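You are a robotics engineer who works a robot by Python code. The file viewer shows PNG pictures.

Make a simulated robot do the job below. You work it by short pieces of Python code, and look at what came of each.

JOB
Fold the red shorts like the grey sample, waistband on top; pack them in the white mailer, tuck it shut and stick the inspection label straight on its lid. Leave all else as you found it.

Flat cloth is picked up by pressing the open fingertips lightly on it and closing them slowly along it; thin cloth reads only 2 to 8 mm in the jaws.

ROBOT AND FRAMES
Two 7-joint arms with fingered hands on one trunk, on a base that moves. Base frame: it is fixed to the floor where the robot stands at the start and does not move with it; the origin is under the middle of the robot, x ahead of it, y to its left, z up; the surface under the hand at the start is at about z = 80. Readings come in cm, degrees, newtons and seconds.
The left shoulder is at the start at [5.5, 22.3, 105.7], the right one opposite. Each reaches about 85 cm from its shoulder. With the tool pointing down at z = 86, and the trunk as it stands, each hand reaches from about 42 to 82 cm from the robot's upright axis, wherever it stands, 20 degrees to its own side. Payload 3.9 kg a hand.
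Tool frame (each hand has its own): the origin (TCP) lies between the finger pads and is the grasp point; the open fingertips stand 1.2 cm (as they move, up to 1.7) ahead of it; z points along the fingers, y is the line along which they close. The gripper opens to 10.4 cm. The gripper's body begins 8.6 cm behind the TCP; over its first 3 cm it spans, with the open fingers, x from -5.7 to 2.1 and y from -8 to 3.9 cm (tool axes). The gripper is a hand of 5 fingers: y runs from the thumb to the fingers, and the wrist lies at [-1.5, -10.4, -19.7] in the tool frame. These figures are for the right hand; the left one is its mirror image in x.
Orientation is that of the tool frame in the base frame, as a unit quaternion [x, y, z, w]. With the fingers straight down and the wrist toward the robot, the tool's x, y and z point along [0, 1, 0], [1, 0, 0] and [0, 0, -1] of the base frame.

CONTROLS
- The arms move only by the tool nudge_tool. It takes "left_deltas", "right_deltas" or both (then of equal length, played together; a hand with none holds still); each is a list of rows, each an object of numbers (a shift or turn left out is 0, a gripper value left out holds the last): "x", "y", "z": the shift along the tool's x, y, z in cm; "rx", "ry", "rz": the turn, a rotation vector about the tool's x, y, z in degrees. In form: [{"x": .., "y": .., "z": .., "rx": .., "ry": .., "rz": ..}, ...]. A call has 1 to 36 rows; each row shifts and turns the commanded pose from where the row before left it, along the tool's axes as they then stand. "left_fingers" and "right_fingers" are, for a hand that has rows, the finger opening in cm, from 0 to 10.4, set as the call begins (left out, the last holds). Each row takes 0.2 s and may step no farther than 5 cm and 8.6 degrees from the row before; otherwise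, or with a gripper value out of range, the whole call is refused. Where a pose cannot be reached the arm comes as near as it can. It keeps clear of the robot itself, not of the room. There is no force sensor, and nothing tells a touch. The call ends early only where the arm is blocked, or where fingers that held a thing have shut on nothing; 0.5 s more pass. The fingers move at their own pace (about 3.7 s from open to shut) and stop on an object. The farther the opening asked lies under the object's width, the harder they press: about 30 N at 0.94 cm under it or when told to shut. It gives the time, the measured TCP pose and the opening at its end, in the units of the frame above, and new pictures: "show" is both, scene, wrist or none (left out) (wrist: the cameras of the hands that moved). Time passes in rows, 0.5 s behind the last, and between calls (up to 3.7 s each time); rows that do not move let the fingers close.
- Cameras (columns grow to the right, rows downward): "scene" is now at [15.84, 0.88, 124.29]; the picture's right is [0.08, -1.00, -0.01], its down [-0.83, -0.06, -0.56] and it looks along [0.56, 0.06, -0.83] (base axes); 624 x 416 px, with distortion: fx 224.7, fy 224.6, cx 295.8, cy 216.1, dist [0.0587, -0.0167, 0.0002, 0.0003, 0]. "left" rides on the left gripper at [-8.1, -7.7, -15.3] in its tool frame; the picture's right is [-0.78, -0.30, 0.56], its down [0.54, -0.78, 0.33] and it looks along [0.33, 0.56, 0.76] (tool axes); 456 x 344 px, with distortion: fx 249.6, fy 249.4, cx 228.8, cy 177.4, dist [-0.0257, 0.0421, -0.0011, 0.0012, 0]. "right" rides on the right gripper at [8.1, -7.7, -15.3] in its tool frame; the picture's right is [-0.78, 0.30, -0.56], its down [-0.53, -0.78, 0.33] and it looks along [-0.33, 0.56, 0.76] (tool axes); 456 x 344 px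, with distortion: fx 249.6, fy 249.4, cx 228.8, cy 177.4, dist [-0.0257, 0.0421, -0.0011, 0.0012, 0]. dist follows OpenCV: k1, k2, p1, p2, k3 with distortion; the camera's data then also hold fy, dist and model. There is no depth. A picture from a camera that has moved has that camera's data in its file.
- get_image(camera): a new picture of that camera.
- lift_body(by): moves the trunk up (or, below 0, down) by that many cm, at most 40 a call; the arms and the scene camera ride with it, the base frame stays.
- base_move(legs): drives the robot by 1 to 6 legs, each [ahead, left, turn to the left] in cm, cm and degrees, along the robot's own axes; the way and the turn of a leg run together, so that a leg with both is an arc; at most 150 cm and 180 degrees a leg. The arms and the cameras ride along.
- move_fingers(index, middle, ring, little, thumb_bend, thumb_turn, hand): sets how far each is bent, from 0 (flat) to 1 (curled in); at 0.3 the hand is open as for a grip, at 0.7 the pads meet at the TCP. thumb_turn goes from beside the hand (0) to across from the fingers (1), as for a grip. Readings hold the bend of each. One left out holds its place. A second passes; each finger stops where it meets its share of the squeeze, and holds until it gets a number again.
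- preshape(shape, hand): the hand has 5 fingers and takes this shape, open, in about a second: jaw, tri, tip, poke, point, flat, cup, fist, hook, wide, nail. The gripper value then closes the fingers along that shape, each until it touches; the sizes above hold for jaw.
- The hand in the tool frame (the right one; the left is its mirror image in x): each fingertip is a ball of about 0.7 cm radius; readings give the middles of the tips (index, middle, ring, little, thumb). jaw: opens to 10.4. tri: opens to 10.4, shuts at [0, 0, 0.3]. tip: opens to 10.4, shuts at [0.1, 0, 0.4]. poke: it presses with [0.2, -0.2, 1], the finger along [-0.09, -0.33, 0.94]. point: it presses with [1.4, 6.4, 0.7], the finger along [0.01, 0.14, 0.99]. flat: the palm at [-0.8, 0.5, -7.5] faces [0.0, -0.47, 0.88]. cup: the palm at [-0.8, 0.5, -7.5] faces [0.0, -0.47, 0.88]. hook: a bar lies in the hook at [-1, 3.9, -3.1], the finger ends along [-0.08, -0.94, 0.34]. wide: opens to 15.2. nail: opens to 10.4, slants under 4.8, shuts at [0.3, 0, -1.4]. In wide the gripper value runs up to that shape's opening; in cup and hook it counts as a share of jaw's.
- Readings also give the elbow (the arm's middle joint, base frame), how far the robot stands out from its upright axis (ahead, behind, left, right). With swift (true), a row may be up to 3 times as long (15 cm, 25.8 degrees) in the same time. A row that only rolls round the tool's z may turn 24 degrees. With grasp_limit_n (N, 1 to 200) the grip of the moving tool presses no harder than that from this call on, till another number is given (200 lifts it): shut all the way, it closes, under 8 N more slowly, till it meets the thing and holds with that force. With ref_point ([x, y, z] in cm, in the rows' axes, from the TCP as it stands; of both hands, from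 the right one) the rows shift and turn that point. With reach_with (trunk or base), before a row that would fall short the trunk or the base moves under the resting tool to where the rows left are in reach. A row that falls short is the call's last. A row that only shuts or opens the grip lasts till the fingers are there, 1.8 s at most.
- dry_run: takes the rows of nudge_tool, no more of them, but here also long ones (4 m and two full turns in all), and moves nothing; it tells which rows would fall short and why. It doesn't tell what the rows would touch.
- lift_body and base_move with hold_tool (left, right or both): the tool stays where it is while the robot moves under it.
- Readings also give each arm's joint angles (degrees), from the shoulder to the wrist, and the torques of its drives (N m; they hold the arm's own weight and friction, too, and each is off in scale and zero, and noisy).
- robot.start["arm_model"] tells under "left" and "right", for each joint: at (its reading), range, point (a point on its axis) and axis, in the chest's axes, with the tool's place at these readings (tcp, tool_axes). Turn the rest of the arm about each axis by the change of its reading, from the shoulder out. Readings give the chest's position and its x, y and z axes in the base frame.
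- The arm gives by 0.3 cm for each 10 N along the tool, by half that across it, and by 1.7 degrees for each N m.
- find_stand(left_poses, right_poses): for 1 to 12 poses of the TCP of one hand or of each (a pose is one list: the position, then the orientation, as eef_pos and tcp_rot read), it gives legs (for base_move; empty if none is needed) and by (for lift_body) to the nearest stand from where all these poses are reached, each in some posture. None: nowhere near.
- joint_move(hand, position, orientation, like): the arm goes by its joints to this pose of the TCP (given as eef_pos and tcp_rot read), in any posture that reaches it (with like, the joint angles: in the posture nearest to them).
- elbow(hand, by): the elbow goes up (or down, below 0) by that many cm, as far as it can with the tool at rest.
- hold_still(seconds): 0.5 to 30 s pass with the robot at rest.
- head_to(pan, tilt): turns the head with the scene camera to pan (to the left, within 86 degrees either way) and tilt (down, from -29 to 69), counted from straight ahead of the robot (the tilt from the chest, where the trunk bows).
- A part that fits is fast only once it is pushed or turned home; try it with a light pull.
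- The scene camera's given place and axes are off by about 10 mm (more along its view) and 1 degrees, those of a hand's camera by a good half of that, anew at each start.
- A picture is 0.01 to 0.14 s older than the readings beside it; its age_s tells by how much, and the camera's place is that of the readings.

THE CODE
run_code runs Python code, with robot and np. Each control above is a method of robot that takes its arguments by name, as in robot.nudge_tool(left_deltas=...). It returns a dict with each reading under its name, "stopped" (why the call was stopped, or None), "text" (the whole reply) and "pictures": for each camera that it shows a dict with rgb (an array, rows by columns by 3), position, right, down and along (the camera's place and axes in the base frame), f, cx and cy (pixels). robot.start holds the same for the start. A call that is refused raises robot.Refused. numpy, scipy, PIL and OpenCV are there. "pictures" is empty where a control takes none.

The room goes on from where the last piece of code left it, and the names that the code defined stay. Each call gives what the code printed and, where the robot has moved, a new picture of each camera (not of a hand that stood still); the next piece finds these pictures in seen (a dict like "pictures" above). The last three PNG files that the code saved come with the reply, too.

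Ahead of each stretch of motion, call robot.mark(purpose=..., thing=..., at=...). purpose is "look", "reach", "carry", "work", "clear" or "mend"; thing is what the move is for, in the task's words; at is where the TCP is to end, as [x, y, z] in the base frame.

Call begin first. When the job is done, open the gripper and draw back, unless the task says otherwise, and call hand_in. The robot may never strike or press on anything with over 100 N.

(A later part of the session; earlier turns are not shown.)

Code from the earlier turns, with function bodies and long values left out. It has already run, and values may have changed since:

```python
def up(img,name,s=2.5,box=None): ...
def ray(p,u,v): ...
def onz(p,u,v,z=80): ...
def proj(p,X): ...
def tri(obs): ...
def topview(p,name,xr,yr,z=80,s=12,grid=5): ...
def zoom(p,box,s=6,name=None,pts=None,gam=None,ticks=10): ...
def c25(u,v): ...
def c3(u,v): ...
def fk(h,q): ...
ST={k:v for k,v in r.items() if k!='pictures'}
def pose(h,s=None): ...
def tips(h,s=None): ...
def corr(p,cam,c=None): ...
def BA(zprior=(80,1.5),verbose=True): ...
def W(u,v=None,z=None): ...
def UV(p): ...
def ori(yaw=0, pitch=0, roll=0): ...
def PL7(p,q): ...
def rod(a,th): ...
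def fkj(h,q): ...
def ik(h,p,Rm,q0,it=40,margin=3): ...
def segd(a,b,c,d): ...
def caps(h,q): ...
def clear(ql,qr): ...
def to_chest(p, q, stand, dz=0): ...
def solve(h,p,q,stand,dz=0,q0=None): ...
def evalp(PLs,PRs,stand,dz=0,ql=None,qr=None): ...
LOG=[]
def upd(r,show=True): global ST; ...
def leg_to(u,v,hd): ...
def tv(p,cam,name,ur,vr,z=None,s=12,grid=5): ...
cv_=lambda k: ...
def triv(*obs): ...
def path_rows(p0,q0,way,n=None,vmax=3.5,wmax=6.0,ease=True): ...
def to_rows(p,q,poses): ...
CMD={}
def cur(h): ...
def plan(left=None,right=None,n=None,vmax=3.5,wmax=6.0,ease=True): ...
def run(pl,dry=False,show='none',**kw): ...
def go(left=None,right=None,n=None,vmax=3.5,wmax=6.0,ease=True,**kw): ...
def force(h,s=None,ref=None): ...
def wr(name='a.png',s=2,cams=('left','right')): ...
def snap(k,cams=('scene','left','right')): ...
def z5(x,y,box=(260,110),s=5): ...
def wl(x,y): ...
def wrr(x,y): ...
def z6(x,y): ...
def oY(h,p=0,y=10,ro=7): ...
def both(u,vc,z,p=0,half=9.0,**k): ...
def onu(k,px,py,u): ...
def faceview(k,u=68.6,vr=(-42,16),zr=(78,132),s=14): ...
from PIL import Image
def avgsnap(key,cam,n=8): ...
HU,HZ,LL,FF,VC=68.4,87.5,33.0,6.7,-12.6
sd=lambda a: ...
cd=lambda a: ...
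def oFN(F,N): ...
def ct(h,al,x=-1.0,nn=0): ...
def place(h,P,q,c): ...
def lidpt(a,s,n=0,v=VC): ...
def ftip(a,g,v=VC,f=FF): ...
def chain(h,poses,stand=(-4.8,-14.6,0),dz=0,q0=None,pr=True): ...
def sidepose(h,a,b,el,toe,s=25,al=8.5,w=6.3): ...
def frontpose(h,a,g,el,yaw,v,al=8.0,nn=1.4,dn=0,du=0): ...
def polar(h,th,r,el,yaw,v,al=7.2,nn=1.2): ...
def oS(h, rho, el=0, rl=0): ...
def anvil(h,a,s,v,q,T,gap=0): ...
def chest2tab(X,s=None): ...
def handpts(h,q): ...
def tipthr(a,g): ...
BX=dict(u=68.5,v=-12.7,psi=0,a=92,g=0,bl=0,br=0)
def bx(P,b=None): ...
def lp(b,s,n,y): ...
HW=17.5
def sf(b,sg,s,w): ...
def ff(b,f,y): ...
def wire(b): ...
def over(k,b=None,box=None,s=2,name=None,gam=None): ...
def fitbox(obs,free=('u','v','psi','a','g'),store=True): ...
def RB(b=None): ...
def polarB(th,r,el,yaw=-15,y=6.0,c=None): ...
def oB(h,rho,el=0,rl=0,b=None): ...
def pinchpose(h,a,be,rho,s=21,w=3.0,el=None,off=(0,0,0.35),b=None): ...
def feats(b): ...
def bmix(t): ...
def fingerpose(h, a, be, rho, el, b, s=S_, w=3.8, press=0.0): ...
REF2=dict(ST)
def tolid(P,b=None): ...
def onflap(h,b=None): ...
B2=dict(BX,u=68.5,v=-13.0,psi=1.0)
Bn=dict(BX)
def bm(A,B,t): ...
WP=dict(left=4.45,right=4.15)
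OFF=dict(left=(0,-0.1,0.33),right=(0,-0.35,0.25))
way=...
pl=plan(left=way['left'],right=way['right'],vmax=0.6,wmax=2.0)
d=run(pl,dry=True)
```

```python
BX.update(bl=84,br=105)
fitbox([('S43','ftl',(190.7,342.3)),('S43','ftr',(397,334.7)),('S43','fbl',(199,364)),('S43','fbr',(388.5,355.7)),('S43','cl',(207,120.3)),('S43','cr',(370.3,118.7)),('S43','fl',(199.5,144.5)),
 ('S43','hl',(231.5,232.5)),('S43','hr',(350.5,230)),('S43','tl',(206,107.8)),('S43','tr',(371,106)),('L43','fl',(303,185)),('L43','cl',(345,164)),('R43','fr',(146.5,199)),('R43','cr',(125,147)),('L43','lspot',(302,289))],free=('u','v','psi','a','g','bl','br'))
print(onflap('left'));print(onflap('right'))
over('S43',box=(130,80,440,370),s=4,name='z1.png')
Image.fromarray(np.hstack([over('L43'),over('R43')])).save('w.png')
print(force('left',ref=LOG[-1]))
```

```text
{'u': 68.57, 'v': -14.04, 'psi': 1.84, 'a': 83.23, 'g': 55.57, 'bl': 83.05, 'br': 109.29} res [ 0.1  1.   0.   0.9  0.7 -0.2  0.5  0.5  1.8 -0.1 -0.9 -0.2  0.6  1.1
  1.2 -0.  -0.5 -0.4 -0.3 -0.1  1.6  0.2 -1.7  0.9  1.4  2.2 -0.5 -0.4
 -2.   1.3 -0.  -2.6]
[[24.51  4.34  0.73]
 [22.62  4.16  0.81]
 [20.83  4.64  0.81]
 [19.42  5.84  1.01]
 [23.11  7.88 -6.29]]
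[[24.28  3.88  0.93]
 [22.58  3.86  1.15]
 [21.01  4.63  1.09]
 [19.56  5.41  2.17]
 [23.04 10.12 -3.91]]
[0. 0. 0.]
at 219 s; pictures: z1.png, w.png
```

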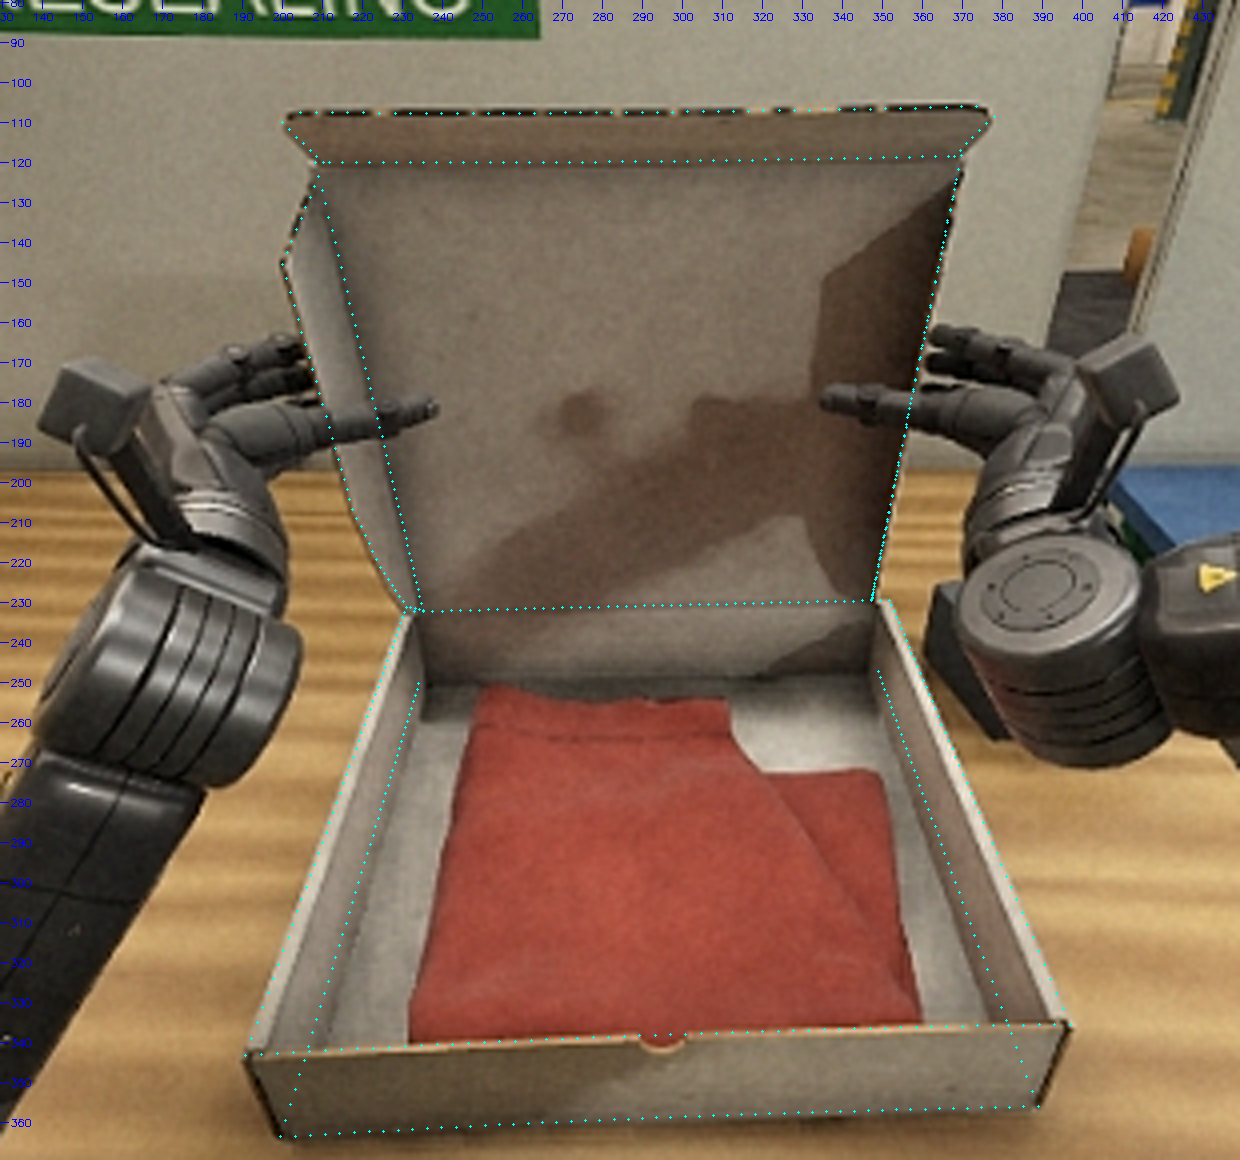

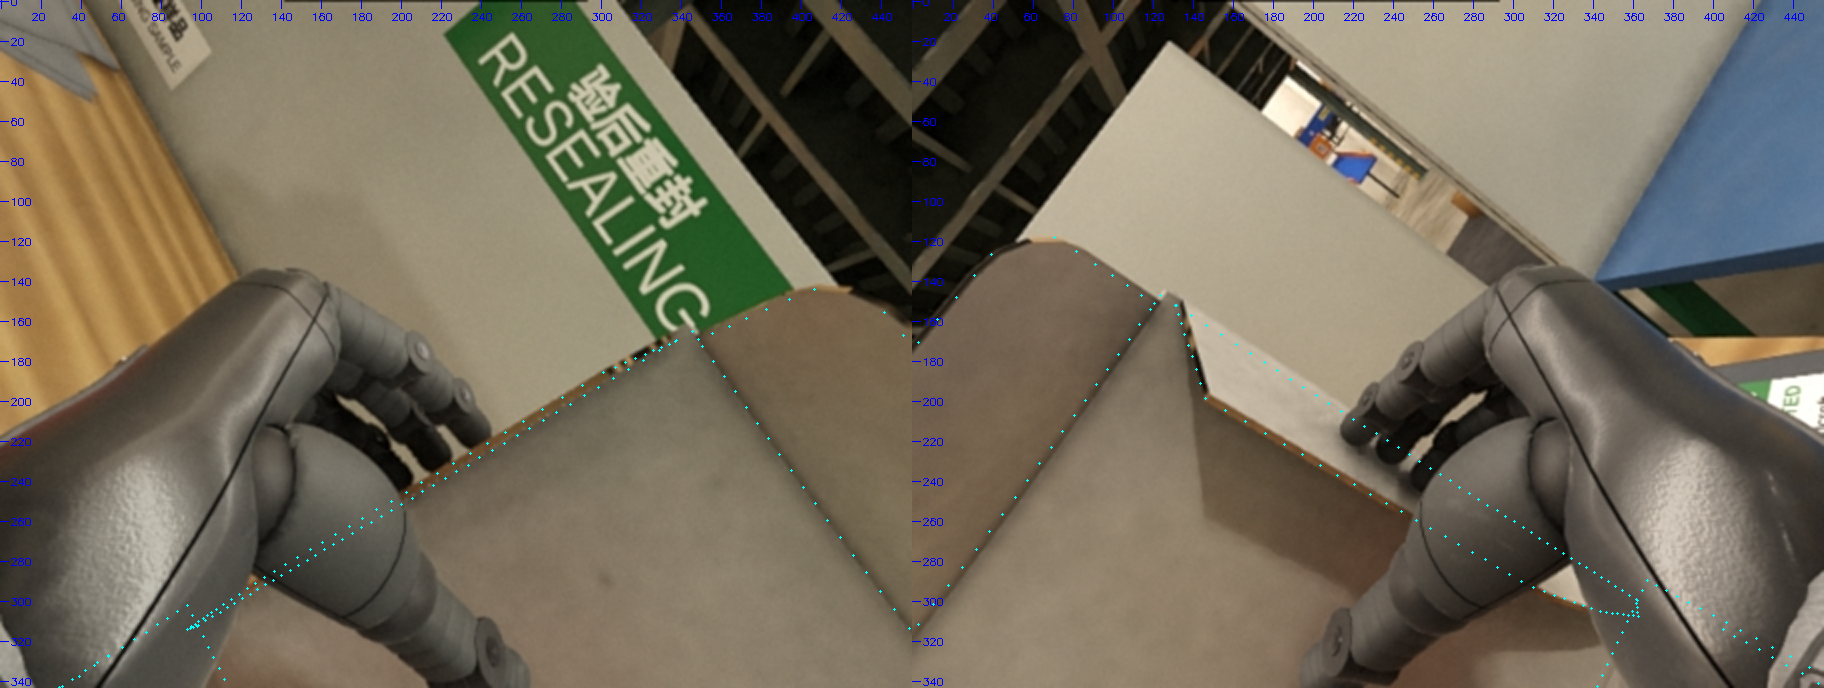

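```python
BL=dict(BX)
CT={h:np.mean(ST[h+'_fingertips'][:2],0) for h in('left','right')}
L0={h:tolid(UV(cur(h)[0]+cur(h)[1].apply(CT[h])))[0] for h in CT};print(CT,L0)
def lowpose(h,a,rho,el,dy,b,L):
    b=dict(b,a=a);sg=1 if h=='left' else -1
    s,n,y=L[h];n=n-0.65*np.radians(62-rho)
    return place(h,bx(lp(b,s,n,y-sg*dy[h]),b)[0],oB(h,rho,el,0,b),CT[h])
DY=dict(left=0.8,right=0.0)
st1={h:[lowpose(h,a,rho,el,{k:v*f for k,v in DY.items()},BL,L0) for a,rho,el,f in((79,54,9,.6),(72,42,12,1),(64,30,13,1),(55,20,12,1))] for h in CT}
st2={h:[lowpose(h,a,rho,el,DY,BL,L0) for a,rho,el in((46,12,10),(37,6,6),(28,2,3),(20,0,0))] for h in CT}
al={h:st1[h]+st2[h] for h in CT}
ps={h:path_rows(*cur(h),al[h],50,3.5,6,False) for h in CT}
ol=chain('left',ps['left'],pr=9);orr=chain('right',ps['right'],pr=9)
print(handpts('left',ol[-1][0]).round(),handpts('right',orr[-1][0]).round())
for h in CT:
    print(h,[tolid(UV(p+q.apply(ST[h+'_fingertips'][4])),dict(BL,a=a))[0].round(1).tolist() for (p,q),a in zip(al[h],(79,72,64,55,46,37,28,20))])
    p,q=al[h][-1];print(UV(p+q.apply(ST[h+'_fingertips'])).round(1))
d=run(al,dry=True)
```

```text
{'left': array([0.115, 0.87 , 0.42 ]), 'right': array([-0.355,  1.015,  0.545])} {'left': array([23.606819  ,  4.13922928, 18.68560018]), 'right': array([ 23.43260252,   3.99379036, -16.70818363])}
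    0 [ 60.   4. 110.] [ 53.  24. -26. 115. -17. -64. 132.] 0.02 29
    6 [ 58.   3. 110.] [ 48.  30. -24. 118. -10. -55. 132.] 0.01 26
    12 [ 56.   3. 109.] [ 45.  36. -23. 120.  -3. -45. 133.] 0.01 24
    18 [ 55.   3. 108.] [ 42.  44. -22. 120.   5. -33. 133.] 0.01 24
    24 [ 53.   3. 106.] [ 39.  53. -24. 120.  12. -22. 133.] 0.02 24
    31 [ 50.   3. 104.] [ 38.  63. -28. 119.  19.  -7. 134.] 0.03 25
    37 [ 47.   3. 101.] [ 40.  70. -37. 117.  21.   5. 136.] 0.0 27
    43 [45.  3. 97.] [ 43.  75. -47. 115.  19.  14. 140.] 0.01 29
    49 [44.  3. 92.] [ 42.  75. -53. 112.  17.  20. 142.] 0.01 30
    0 [ 61. -30. 110.] [ 132.   34. -131.  112.    4.  -75. -148.] 0.02 16
    6 [ 60. -31. 110.] [ 132.   40. -134.  115.   -8.  -69. -145.] 0.02 13
    12 [ 58. -31. 109.] [ 132.   46. -136.  117.  -21.  -61. -141.] 0.02 11
    18 [ 56. -31. 108.] [ 131.   52. -138.  117.  -34.  -53. -136.] 0.03 9
    24 [ 54. -31. 107.] [ 130.   57. -138.  117.  -49.  -44. -127.] 0.0 9
    31 [ 51. -32. 104.] [ 128.   63. -138.  115.  -71.  -35. -112.] 0.0 9
    37 [ 49. -32. 101.] [ 127.   65. -140.  114.  -92.  -33.  -93.] 0.03 7
    43 [ 46. -32.  98.] [ 125.   66. -143.  112. -108.  -35.  -79.] 0.02 4
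    49 [ 45. -32.  93.] [ 119.   65. -144.  109. -116.  -38.  -72.] 0.01 3
[[ 44.   4.  92.]
 [ 47.   3.  93.]
 [ 47.   5.  88.]
 [ 41.   3.  92.]
 [ 36.  19. 101.]
 [ 33.  23.  91.]
 [  7.  38.  98.]] [[ 45. -32.  93.]
 [ 48. -31.  93.]
 [ 48. -33.  88.]
 [ 42. -31.  93.]
 [ 38. -47. 101.]
 [ 35. -52.  91.]
 [ 16. -66. 109.]]
left [[23.3, 9.3, 12.3], [23.8, 10.3, 13.2], [24.8, 10.9, 14.6], [26.2, 10.9, 15.9], [27.6, 10.4, 17.0], [29.1, 9.3, 17.8], [30.2, 7.9, 18.4], [30.9, 6.6, 18.7]]
[[44.6  3.2 93.3]
 [44.7  3.  91.4]
 [44.5  3.5 89.6]
 [44.2  4.6 88.2]
 [36.7  3.6 91.9]]
right [[23.2, 9.2, -10.8], [23.7, 10.2, -12.0], [24.7, 10.8, -13.4], [26.1, 10.8, -14.7], [27.5, 10.2, -15.8], [29.0, 9.1, -16.7], [30.1, 7.7, -17.2], [30.8, 6.4, -17.5]]
[[ 45.9 -31.4  93.3]
 [ 46.1 -31.5  91.6]
 [ 45.5 -32.   90. ]
 [ 45.7 -33.3  88.5]
 [ 38.1 -32.5  92. ]]
8 rows: every row is in reach
left fingertips at the last pose, as now bent (base frame): [[44.0, 8.0, 93.1], [44.1, 7.9, 91.2], [43.9, 8.4, 89.5], [43.5, 9.5, 88.1], [36.2, 7.7, 91.6]]
right fingertips at the last pose, as now bent (base frame): [[49.2, -26.1, 93.3], [49.3, -26.2, 91.6], [48.8, -26.8, 90.0], [49.2, -28.0, 88.6], [41.4, -28.2, 92.0]]
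at 219 s; pictures: scene
```

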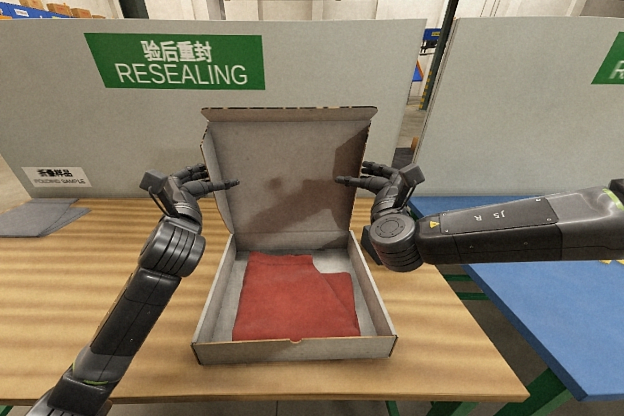

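```python
pl=plan(left=st1['left'],right=st1['right'],vmax=1.5,wmax=3.5)
d=run(pl,dry=True)
if 'every row' in d['text']:
    robot.mark(purpose='work',thing='lid of the white mailer',at=list(st1['right'][-1][0]))
    run(pl)
snap(44)
BX.update(a=55,bl=93,br=105)
print(onflap('left'));print(onflap('right'))
over('S44',box=(130,100,450,380),s=4,name='z1.png')
Image.fromarray(np.hstack([over('L44'),over('R44')])).save('w.png')
```

```text
17 rows: every row is in reach
left fingertips at the last pose, as now bent (base frame): [[50.6, 8.9, 105.5], [51.1, 8.9, 103.7], [51.1, 9.3, 101.9], [50.6, 10.3, 100.4], [43.8, 6.0, 102.5]]
right fingertips at the last pose, as now bent (base frame): [[55.8, -25.1, 105.6], [56.2, -25.2, 103.9], [55.9, -25.5, 102.2], [56.1, -26.8, 100.8], [48.2, -24.3, 102.7]]
t 223.3 stopped None
  left [ 50.53   3.23 104.5 ] w 6.77 q [38.3, 59.8, -27.0, 119.6, 17.5, -11.1, 133.0] el [11. 35. 91.]
  right [ 51.68 -31.44 104.81] w 6.53 q [117.3, 67.1, -122.6, 116.2, -66.2, -29.6, -120.2] el [ 15. -67. 109.]
  base [ -4.8 -14.6] 0.0 chest [-1.14, -15.18, 106.19]
  err left [ 0.04 -0.14 -0.15] [-0.  -0.  -0.1]
  err right [0.07 0.03 0.02] [-0.   0.2 -0.1]
[[24.21  3.3   0.41]
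 [22.59  4.27  0.44]
 [21.19  5.04  0.79]
 [19.99  6.04  1.9 ]
 [25.98 11.24 -1.19]]
[[2.440e+01 3.540e+00 1.000e-02]
 [2.270e+01 3.950e+00 3.600e-01]
 [2.144e+01 4.970e+00 8.300e-01]
 [2.021e+01 5.440e+00 2.290e+00]
 [2.607e+01 1.135e+01 1.700e-01]]
at 223 s; pictures: scene, right, left, z1.png, w.png
```

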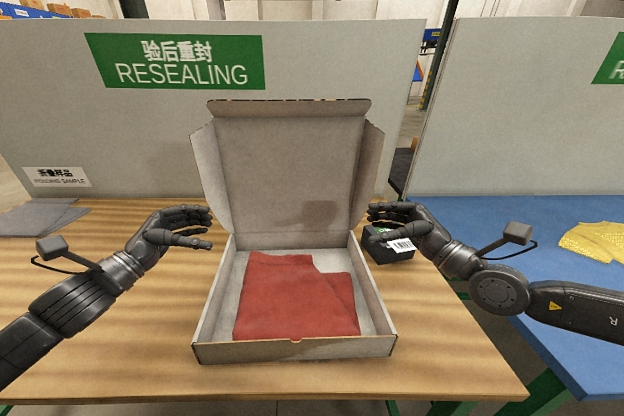

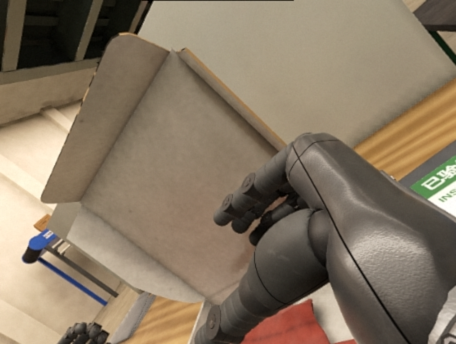

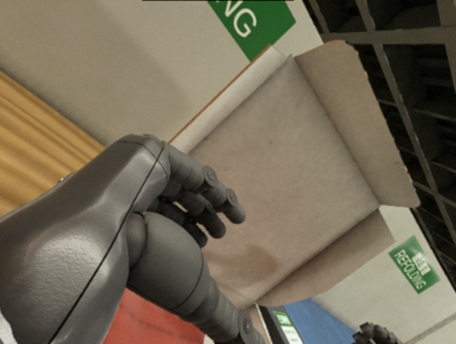

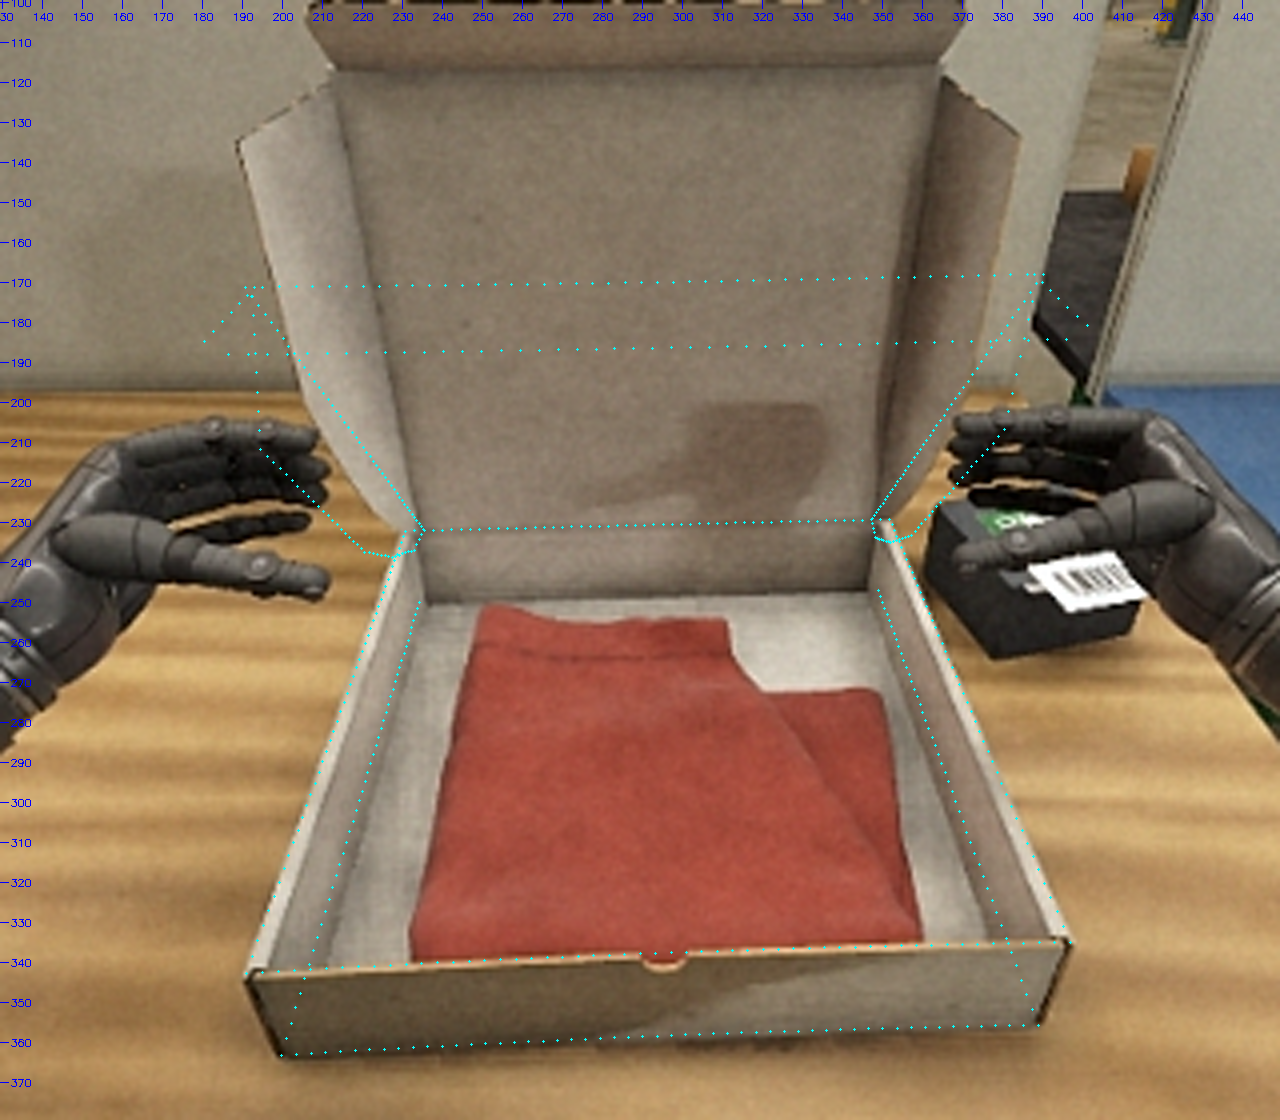

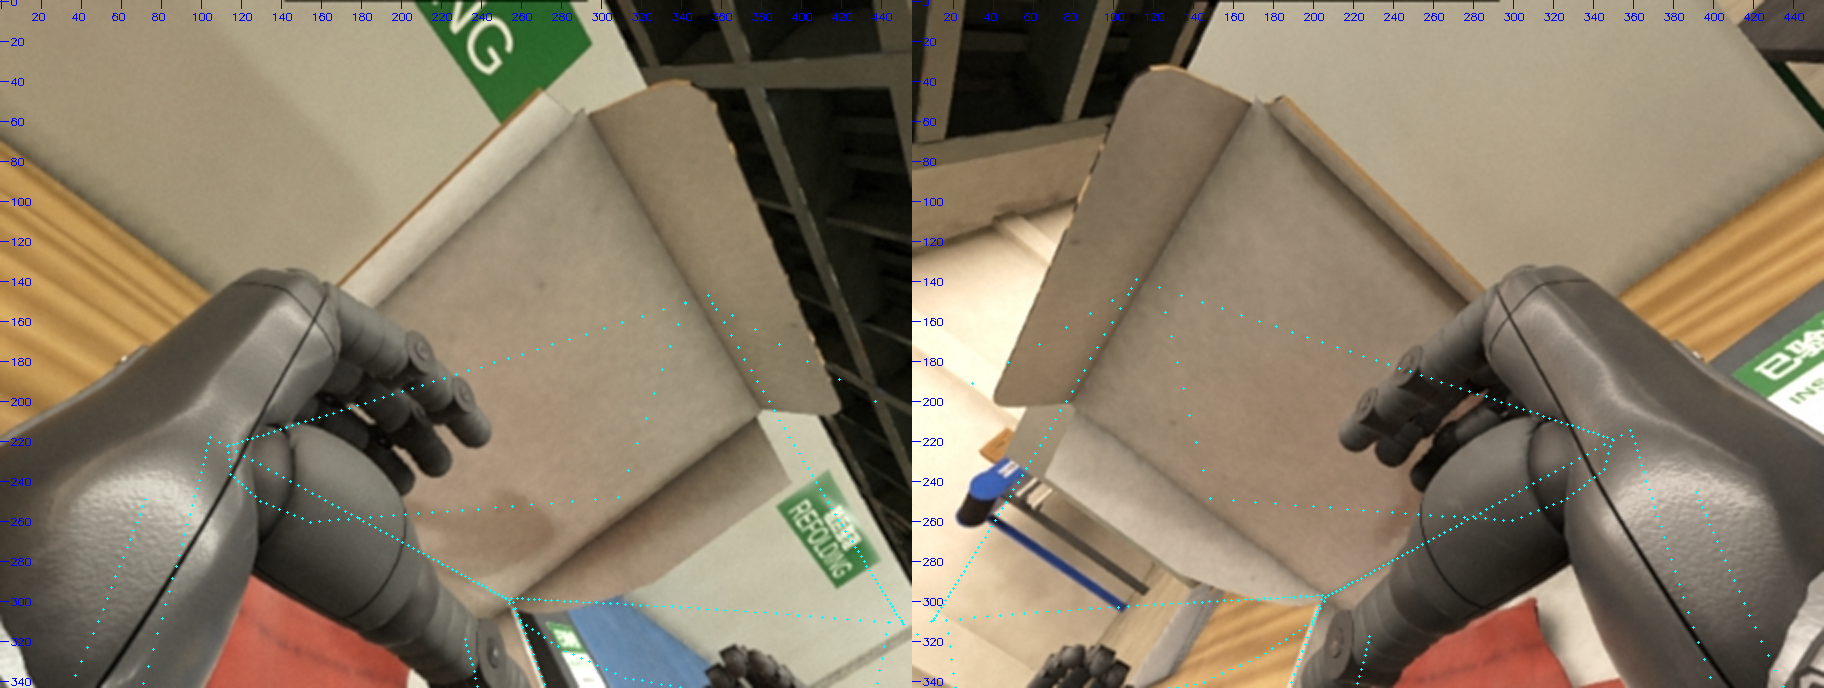

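```python
BX.update(a=90,bl=40,br=52)
fitbox([('S44','ftl',(190.7,342.3)),('S44','ftr',(397,334.5)),('S44','fbl',(199.5,363.5)),('S44','fbr',(388.7,355.5)),('S44','cl',(211.3,116.7)),('S44','cr',(365,115.5)),('S44','fl',(188.3,135.3)),('S44','fr',(384,133)),
 ('S44','hl',(231.5,232.5)),('S44','hr',(350.5,229.7)),('S44','tl',(212,101.3)),('S44','tr',(365,99.8)),('L44','fl',(270,44.5)),('L44','cl',(292,55)),('L44','fr',(394.5,240)),('L44','cr',(381,205)),('R44','fr',(185.5,48)),('R44','cr',(172,49)),('R44','cl',(80,202)),('R44','fl',(66,238)),('L44','lspot',(270,142))],free=('u','v','psi','a','g','bl','br'))
BS=dict(BX)
SP,WP_=28.2,4.6
def ppose(h,a,be,rho,el,b=None,s=SP,w=WP_): return pinchpose(h,a,be,rho,s=s,w=w,el=el,b=b or BS,off=(0,-0.15,0.3))
def seqs(rho_e=72,el_e=5,el_m=14):
    o={}
    for h in('left','right'):
        b0=BS['bl'] if h=='left' else BS['br'];sg=1 if h=='left' else -1
        g=ppose(h,BS['a'],b0,b0+8,0);pre=(g[0]+g[1].apply([0,0,-4.5]),g[1])
        o[h]=[pre,g]+[ppose(h,a,be,rho,el) for a,be,rho,el in((86,75,rho_e-6,4),(80,100,rho_e,9),(68,100,rho_e,el_m),(55,100,rho_e,el_m),(42,99,rho_e,(el_m+el_e)/2),(33,98,rho_e,el_e+1.5),(25,97,rho_e,el_e))]
    return o
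for su in(-11,-14,-17):
  for rho_e in(65,75):
    S=seqs(rho_e);stand=(su,-14.6,0);sh=W(su+4.8,0,0)
    res={}
    for h in S:
        p,q=pose(h);ps_=path_rows(p+sh,q,S[h],50,3.5,6,False);res[h]=chain(h,ps_,stand=stand,pr=False)
    cl=np.array([clear(a[0],b[0]) for a,b in zip(res['left'],res['right'])])
    print(su,rho_e,[(h,round(max(o[1] for o in res[h]),1),round(min(o[2] for o in res[h])),res[h][-1][0].round().tolist()) for h in res],cl.min(0).round(1))
```

```text
{'u': 68.54, 'v': -14.02, 'psi': 1.92, 'a': 89.34, 'g': 57.58, 'bl': 48.05, 'br': 60.09} res [ 0.4  0.8  0.2  0.6  0.4  0.1  0.5  0.2  1.8 -0.6 -0.1 -0.9  1.2 -0.2
  1.   0.6  1.2 -0.2 -0.5 -0.3 -1.3 -0.1  2.3  0.1 -1.4  1.   0.3  0.6
 -0.1 -0.1 -1.  -1.9  0.2  0.5 -2.6  1.2 -0.9 -0.4  0.6  0.3 -0.7 -1.4]
-11 65 [('left', np.float64(0.0), 9, [32.0, 38.0, -50.0, 135.0, -45.0, -81.0, 159.0]), ('right', np.float64(0.0), 5, [114.0, 34.0, -141.0, 133.0, -13.0, -110.0, -140.0])] [20.7 13.6]
-11 75 [('left', np.float64(0.0), 13, [39.0, 33.0, -57.0, 131.0, -51.0, -96.0, 159.0]), ('right', np.float64(2.3), 3, [121.0, 21.0, -144.0, 131.0, 10.0, -112.0, -126.0])] [12.7 13.1]
-14 65 [('left', np.float64(0.0), 13, [34.0, 36.0, -47.0, 129.0, -43.0, -77.0, 159.0]), ('right', np.float64(0.0), 7, [115.0, 34.0, -140.0, 128.0, -11.0, -104.0, -139.0])] [20.7 16.2]
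-14 75 [('left', np.float64(0.0), 13, [40.0, 31.0, -54.0, 126.0, -48.0, -92.0, 159.0]), ('right', np.float64(0.6), 3, [120.0, 20.0, -144.0, 125.0, 10.0, -112.0, -126.0])] [12.7 15.7]
-17 65 [('left', np.float64(0.0), 13, [36.0, 34.0, -45.0, 124.0, -41.0, -73.0, 159.0]), ('right', np.float64(0.0), 7, [115.0, 33.0, -140.0, 122.0, -9.0, -99.0, -138.0])] [20.6 18.4]
-17 75 [('left', np.float64(0.0), 12, [42.0, 29.0, -52.0, 120.0, -47.0, -88.0, 160.0]), ('right', np.float64(0.0), 6, [117.0, 23.0, -140.0, 120.0, 6.0, -109.0, -132.0])] [12.7 17.9]
at 223 s; pictures: none, as the robot has not moved
```

```python
def seqs(rho_e=65,el0=-22,el_e=0,a_e=25):
    o={}
    for h in('left','right'):
        b0=BS['bl'] if h=='left' else BS['br']
        g=ppose(h,BS['a'],b0,b0+6,el0);pre=(g[0]+g[1].apply([0,0,-5]),g[1])
        E=lambda a:el0+(el_e-el0)*min(1,(89-a)/(89-a_e)*1.0)**0.6
        o[h]=[pre,g]+[ppose(h,a,be,rho,E(a)) for a,be,rho in((87,78,rho_e-1),(83,102,rho_e),(70,102,rho_e),(55,101,rho_e),(42,100,rho_e),(33,99,rho_e),(a_e,98,rho_e))]
    return o
for su in(-14,-16,-18):
  for rho_e in(62,66):
    S=seqs(rho_e);stand=(su,-14.6,0);sh=W(su+4.8,0,0)
    res={}
    for h in S:
        p,q=pose(h);ps_=path_rows(p+sh,q,S[h],50,3.5,6,False);res[h]=chain(h,ps_,stand=stand,pr=False)
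    cl=np.array([clear(a[0],b[0]) for a,b in zip(res['left'],res['right'])])
    print(su,rho_e,[(h,round(float(max(o[1] for o in res[h])),1),round(min(o[2] for o in res[h])),round(min(o[0][3] for o in res[h])),res[h][-1][0].round().tolist()) for h in res],cl.min(0).round(1))
S=seqs(65);sh=W(11,0,0)
d=run({h:[(p+sh,q) for p,q in S[h]] for h in S},dry=True)
```

```text
-14 62 [('left', 0.0, 3, 71, [52.0, 47.0, -65.0, 132.0, -30.0, -86.0, 169.0]), ('right', 4.3, 3, 75, [121.0, 34.0, -144.0, 130.0, -7.0, -97.0, -137.0])] [22.4 16.3]
-14 66 [('left', 0.0, 4, 70, [54.0, 44.0, -67.0, 131.0, -31.0, -92.0, 168.0]), ('right', 4.3, 3, 76, [122.0, 30.0, -144.0, 130.0, -0.0, -102.0, -134.0])] [19.3 15.8]
-16 62 [('left', 0.0, 4, 64, [52.0, 45.0, -62.0, 128.0, -29.0, -83.0, 168.0]), ('right', 4.6, 3, 70, [122.0, 33.0, -144.0, 126.0, -6.0, -93.0, -136.0])] [22.3 17.9]
-16 66 [('left', 0.0, 3, 63, [55.0, 43.0, -66.0, 127.0, -30.0, -90.0, 169.0]), ('right', 4.6, 3, 70, [122.0, 29.0, -144.0, 126.0, 0.0, -98.0, -134.0])] [19.2 17.2]
-18 62 [('left', 0.0, 3, 56, [54.0, 44.0, -63.0, 124.0, -27.0, -80.0, 169.0]), ('right', 5.0, 3, 65, [122.0, 32.0, -144.0, 122.0, -5.0, -90.0, -135.0])] [22.2 18.1]
-18 66 [('left', 0.0, 4, 55, [56.0, 42.0, -64.0, 123.0, -29.0, -86.0, 168.0]), ('right', 5.0, 3, 65, [122.0, 28.0, -144.0, 122.0, 1.0, -94.0, -134.0])] [19.1 17.4]
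9 rows: right hand would fall short: row 1, 2, 3 (row 1: joint 3, 7 at its end (1 is at the shoulder); short by 4.7 cm and 11.0 degrees; another posture of the arm reaches the last pose; with reach_with the robot looks for a place from which the rows are in reach)
left fingertips at the last pose, as now bent (base frame): [[51.4, 8.5, 96.0], [51.4, 8.3, 94.0], [51.0, 8.4, 92.4], [49.8, 8.6, 91.0], [48.3, 1.0, 94.4]]
right fingertips at the last pose, as now bent (base frame): [[56.5, -26.3, 95.8], [56.5, -26.5, 94.1], [56.0, -26.4, 92.5], [55.0, -27.3, 91.1], [51.5, -20.3, 94.5]]
at 223 s; pictures: scene
```

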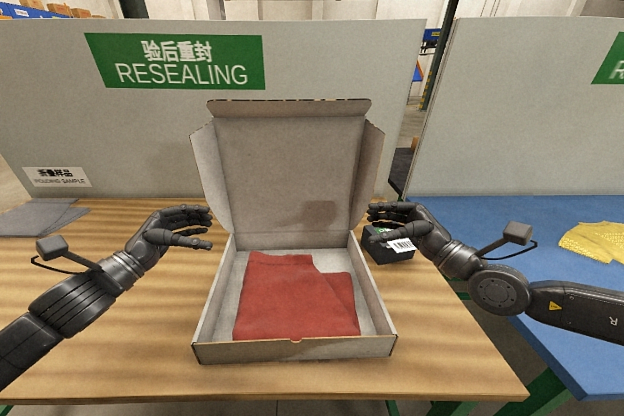

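```python
for su in(-12,-16):
 for dz in(-6,0,8):
  for el0,el_e in((0,2),(-8,2),(-14,2)):
    S=seqs(64,el0,el_e);stand=(su,-14.6,0);sh=W(su+4.8,0,dz)
    res={}
    for h in S:
        p,q=pose(h);ps_=path_rows(p+sh,q,S[h],40,3.5,6,False);res[h]=chain(h,ps_,stand=stand,dz=dz,pr=False)
    cl=np.array([clear(a[0],b[0]) for a,b in zip(res['left'],res['right'])])
    print(su,dz,el0,[(h,round(float(max(o[1] for o in res[h])),1),round(min(o[2] for o in res[h])),res[h][-1][0].round().astype(int).tolist()) for h in res],cl.min(0).round(1))
```

```text
-12 -6 0 [('left', 0.0, 5, [54, 44, -58, 139, -26, -93, 159]), ('right', 0.0, 3, [132, 33, -144, 137, 2, -100, -137])] [20.9 13.4]
-12 -6 -8 [('left', 0.0, 5, [63, 47, -67, 139, -24, -96, 166]), ('right', 0.5, 3, [132, 33, -144, 137, 2, -100, -137])] [20.9 13.4]
-12 -6 -14 [('left', 0.0, 4, [66, 48, -71, 139, -23, -97, 168]), ('right', 2.8, 3, [132, 33, -144, 137, 2, -100, -137])] [20.9 13.4]
-12 0 0 [('left', 0.0, 9, [38, 41, -53, 134, -38, -84, 161]), ('right', 0.0, 4, [119, 33, -143, 133, -8, -105, -137])] [21.  14.3]
-12 0 -8 [('left', 0.0, 4, [48, 45, -64, 134, -36, -89, 168]), ('right', 0.0, 3, [119, 33, -144, 133, -7, -105, -136])] [20.9 14.3]
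-12 0 -14 [('left', 0.0, 4, [49, 46, -65, 134, -36, -89, 168]), ('right', 0.8, 3, [119, 32, -144, 133, -7, -105, -136])] [20.9 14.3]
-12 8 0 [('left', 0.0, 9, [18, 33, -42, 125, -53, -67, 163]), ('right', 0.0, 7, [101, 34, -140, 124, -19, -106, -139])] [20.9 14.2]
-12 8 -8 [('left', 0.0, 3, [26, 38, -51, 125, -51, -74, 169]), ('right', 0.0, 3, [104, 31, -144, 124, -16, -108, -135])] [20.9 15.1]
-12 8 -14 [('left', 0.0, 3, [25, 38, -51, 125, -51, -74, 169]), ('right', 0.0, 3, [104, 31, -144, 124, -16, -108, -134])] [20.9 15. ]
-16 -6 0 [('left', 0.0, 12, [55, 42, -56, 131, -24, -87, 160]), ('right', 0.0, 3, [132, 32, -144, 129, 3, -93, -136])] [20.9 17.2]
-16 -6 -8 [('left', 0.0, 5, [64, 45, -66, 131, -22, -90, 167]), ('right', 1.3, 3, [132, 32, -144, 129, 3, -93, -136])] [20.9 17.1]
-16 -6 -14 [('left', 0.0, 3, [67, 46, -69, 131, -21, -91, 169]), ('right', 3.5, 3, [132, 32, -144, 129, 3, -93, -136])] [20.9 16.6]
-16 0 0 [('left', 0.0, 12, [41, 38, -50, 127, -36, -79, 160]), ('right', 0.0, 4, [120, 32, -143, 125, -6, -97, -136])] [20.9 17.9]
-16 0 -8 [('left', 0.0, 4, [51, 43, -62, 127, -33, -84, 168]), ('right', 0.0, 3, [120, 31, -144, 125, -5, -98, -135])] [20.9 18.1]
-16 0 -14 [('left', 0.0, 3, [52, 44, -63, 127, -33, -84, 169]), ('right', 1.6, 3, [120, 31, -144, 125, -5, -98, -135])] [20.9 18.1]
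-16 8 0 [('left', 0.0, 10, [22, 29, -39, 118, -50, -62, 162]), ('right', 0.0, 8, [103, 33, -139, 117, -17, -99, -137])] [20.9 16.3]
-16 8 -8 [('left', 0.0, 3, [30, 36, -49, 118, -48, -70, 169]), ('right', 0.0, 4, [106, 29, -143, 117, -13, -101, -133])] [20.9 17.8]
-16 8 -14 [('left', 0.0, 3, [30, 36, -50, 118, -48, -70, 169]), ('right', 0.0, 3, [106, 29, -144, 117, -13, -101, -132])] [20.9 17.8]
at 223 s; pictures: none, as the robot has not moved
```

```python
S=seqs(64,1,6,26)
robot.mark(purpose='mend',thing='side flaps of the white mailer',at=list(S['right'][1][0]))
r=upd(robot.base_move(legs=[leg_to(-15,-14.6,0)]));CMD.clear()
snap(45)
over('S45',box=(150,80,430,350),s=4,name='z1.png')
Image.fromarray(np.hstack([over('L45'),over('R45')])).save('w.png')
d=run(S,dry=True)
```

```text
t 225.1 stopped None
  left [ 40.37   3.18 104.52] w 6.83 q [38.5, 59.8, -27.2, 119.5, 17.6, -11.2, 133.0] el [ 1. 35. 91.]
  right [ 41.48 -31.51 104.84] w 6.6 q [117.2, 67.2, -122.3, 115.9, -67.3, -29.2, -119.1] el [  5. -67. 109.]
  base [-14.6 -15.1] 0.1 chest [-11.28, -16.35, 106.19]
9 rows: every row is in reach
left fingertips at the last pose, as now bent (base frame): [[40.5, 7.4, 96.6], [40.6, 7.2, 94.6], [40.4, 7.3, 93.0], [39.4, 7.6, 91.5], [37.4, 0.0, 94.6]]
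right fingertips at the last pose, as now bent (base frame): [[45.6, -27.5, 96.3], [45.8, -27.7, 94.6], [45.4, -27.6, 93.0], [44.6, -28.5, 91.5], [40.5, -21.6, 94.5]]
at 225 s; pictures: scene, right, left, z1.png, w.png
```

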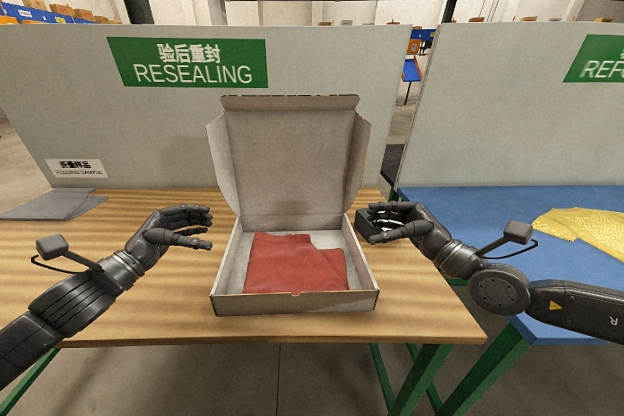

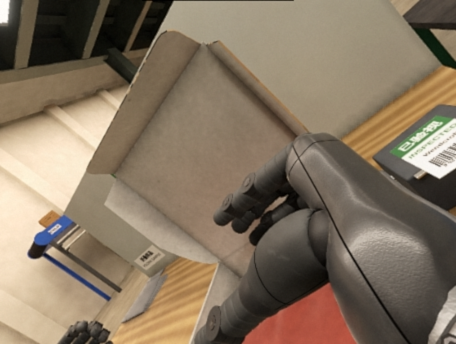

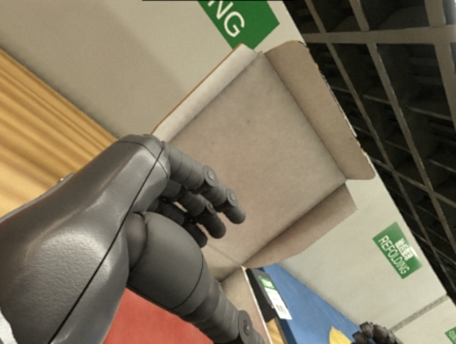

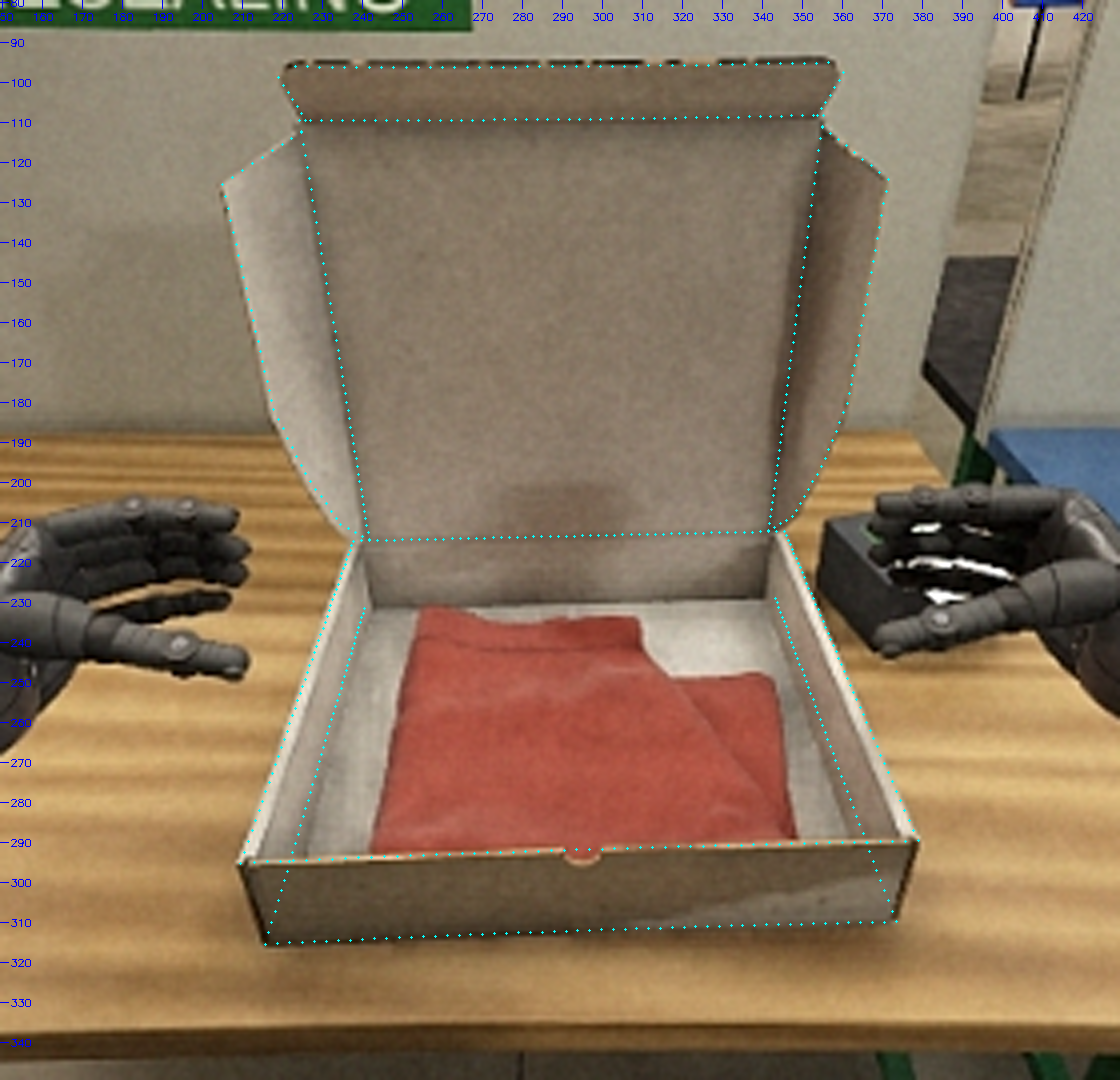

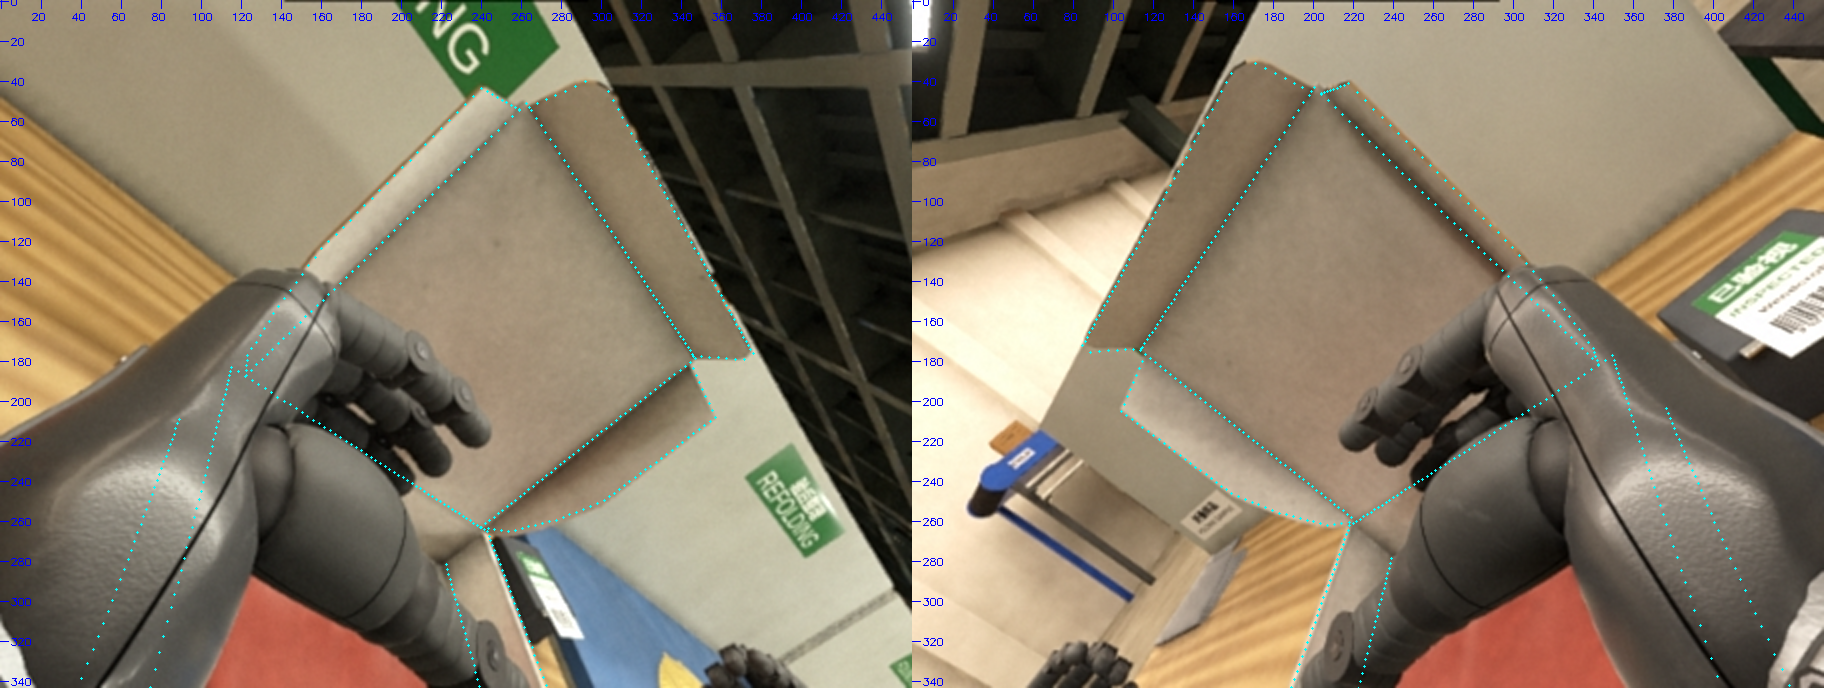

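```python
pl=plan(left=S['left'][:2],right=S['right'][:2],vmax=2.5,wmax=5)
d=run(pl,dry=True)
if 'every row' in d['text']:
    robot.mark(purpose='mend',thing='side flaps of the white mailer',at=list(S['right'][1][0]))
    run(pl,left_fingers=3.0,right_fingers=3.0)
    snap(46);print(onflap('left'));print(onflap('right'))
    over('S46',box=(150,80,430,350),s=4,name='z1.png')
    Image.fromarray(np.hstack([over('L46'),over('R46')])).save('w.png')
```

```text
15 rows: every row is in reach
left fingertips at the last pose, as now bent (base frame): [[63.5, 14.4, 116.6], [63.4, 14.2, 114.6], [63.1, 14.3, 113.0], [62.0, 14.8, 111.6], [59.0, 7.6, 114.9]]
right fingertips at the last pose, as now bent (base frame): [[68.8, -27.2, 116.2], [68.9, -27.4, 114.5], [68.4, -27.2, 112.9], [67.4, -28.1, 111.5], [63.8, -21.0, 114.7]]
t 229.2 stopped None
  left [ 63.86   6.73 115.73] w 3.0 q [80.9, 28.2, -39.9, 78.4, 7.4, -47.3, 131.7] el [19. 22. 98.]
  right [ 64.61 -34.26 115.64] w 3.0 q [131.9, 24.5, -131.7, 76.5, 20.7, -49.6, -158.0] el [ 17. -49. 121.]
  base [-14.6 -15.1] 0.1 chest [-11.09, -16.31, 106.12]
  err left [-0.08  0.02  0.07] [ 0.1 -0.1 -0.2]
  err right [-0.07 -0.04 -0.01] [-0.1 -0.2 -0. ]
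[[28.89  4.84  2.22]
 [27.19  4.87  2.33]
 [25.51  5.25  2.4 ]
 [24.11  6.43  2.37]
 [28.2   4.49 -2.11]]
[[28.81  4.85  2.35]
 [27.09  4.82  2.39]
 [25.52  5.3   2.46]
 [23.93  6.37  2.37]
 [28.27  4.48 -2.07]]
at 229 s; pictures: scene, right, left, z1.png, w.png
```

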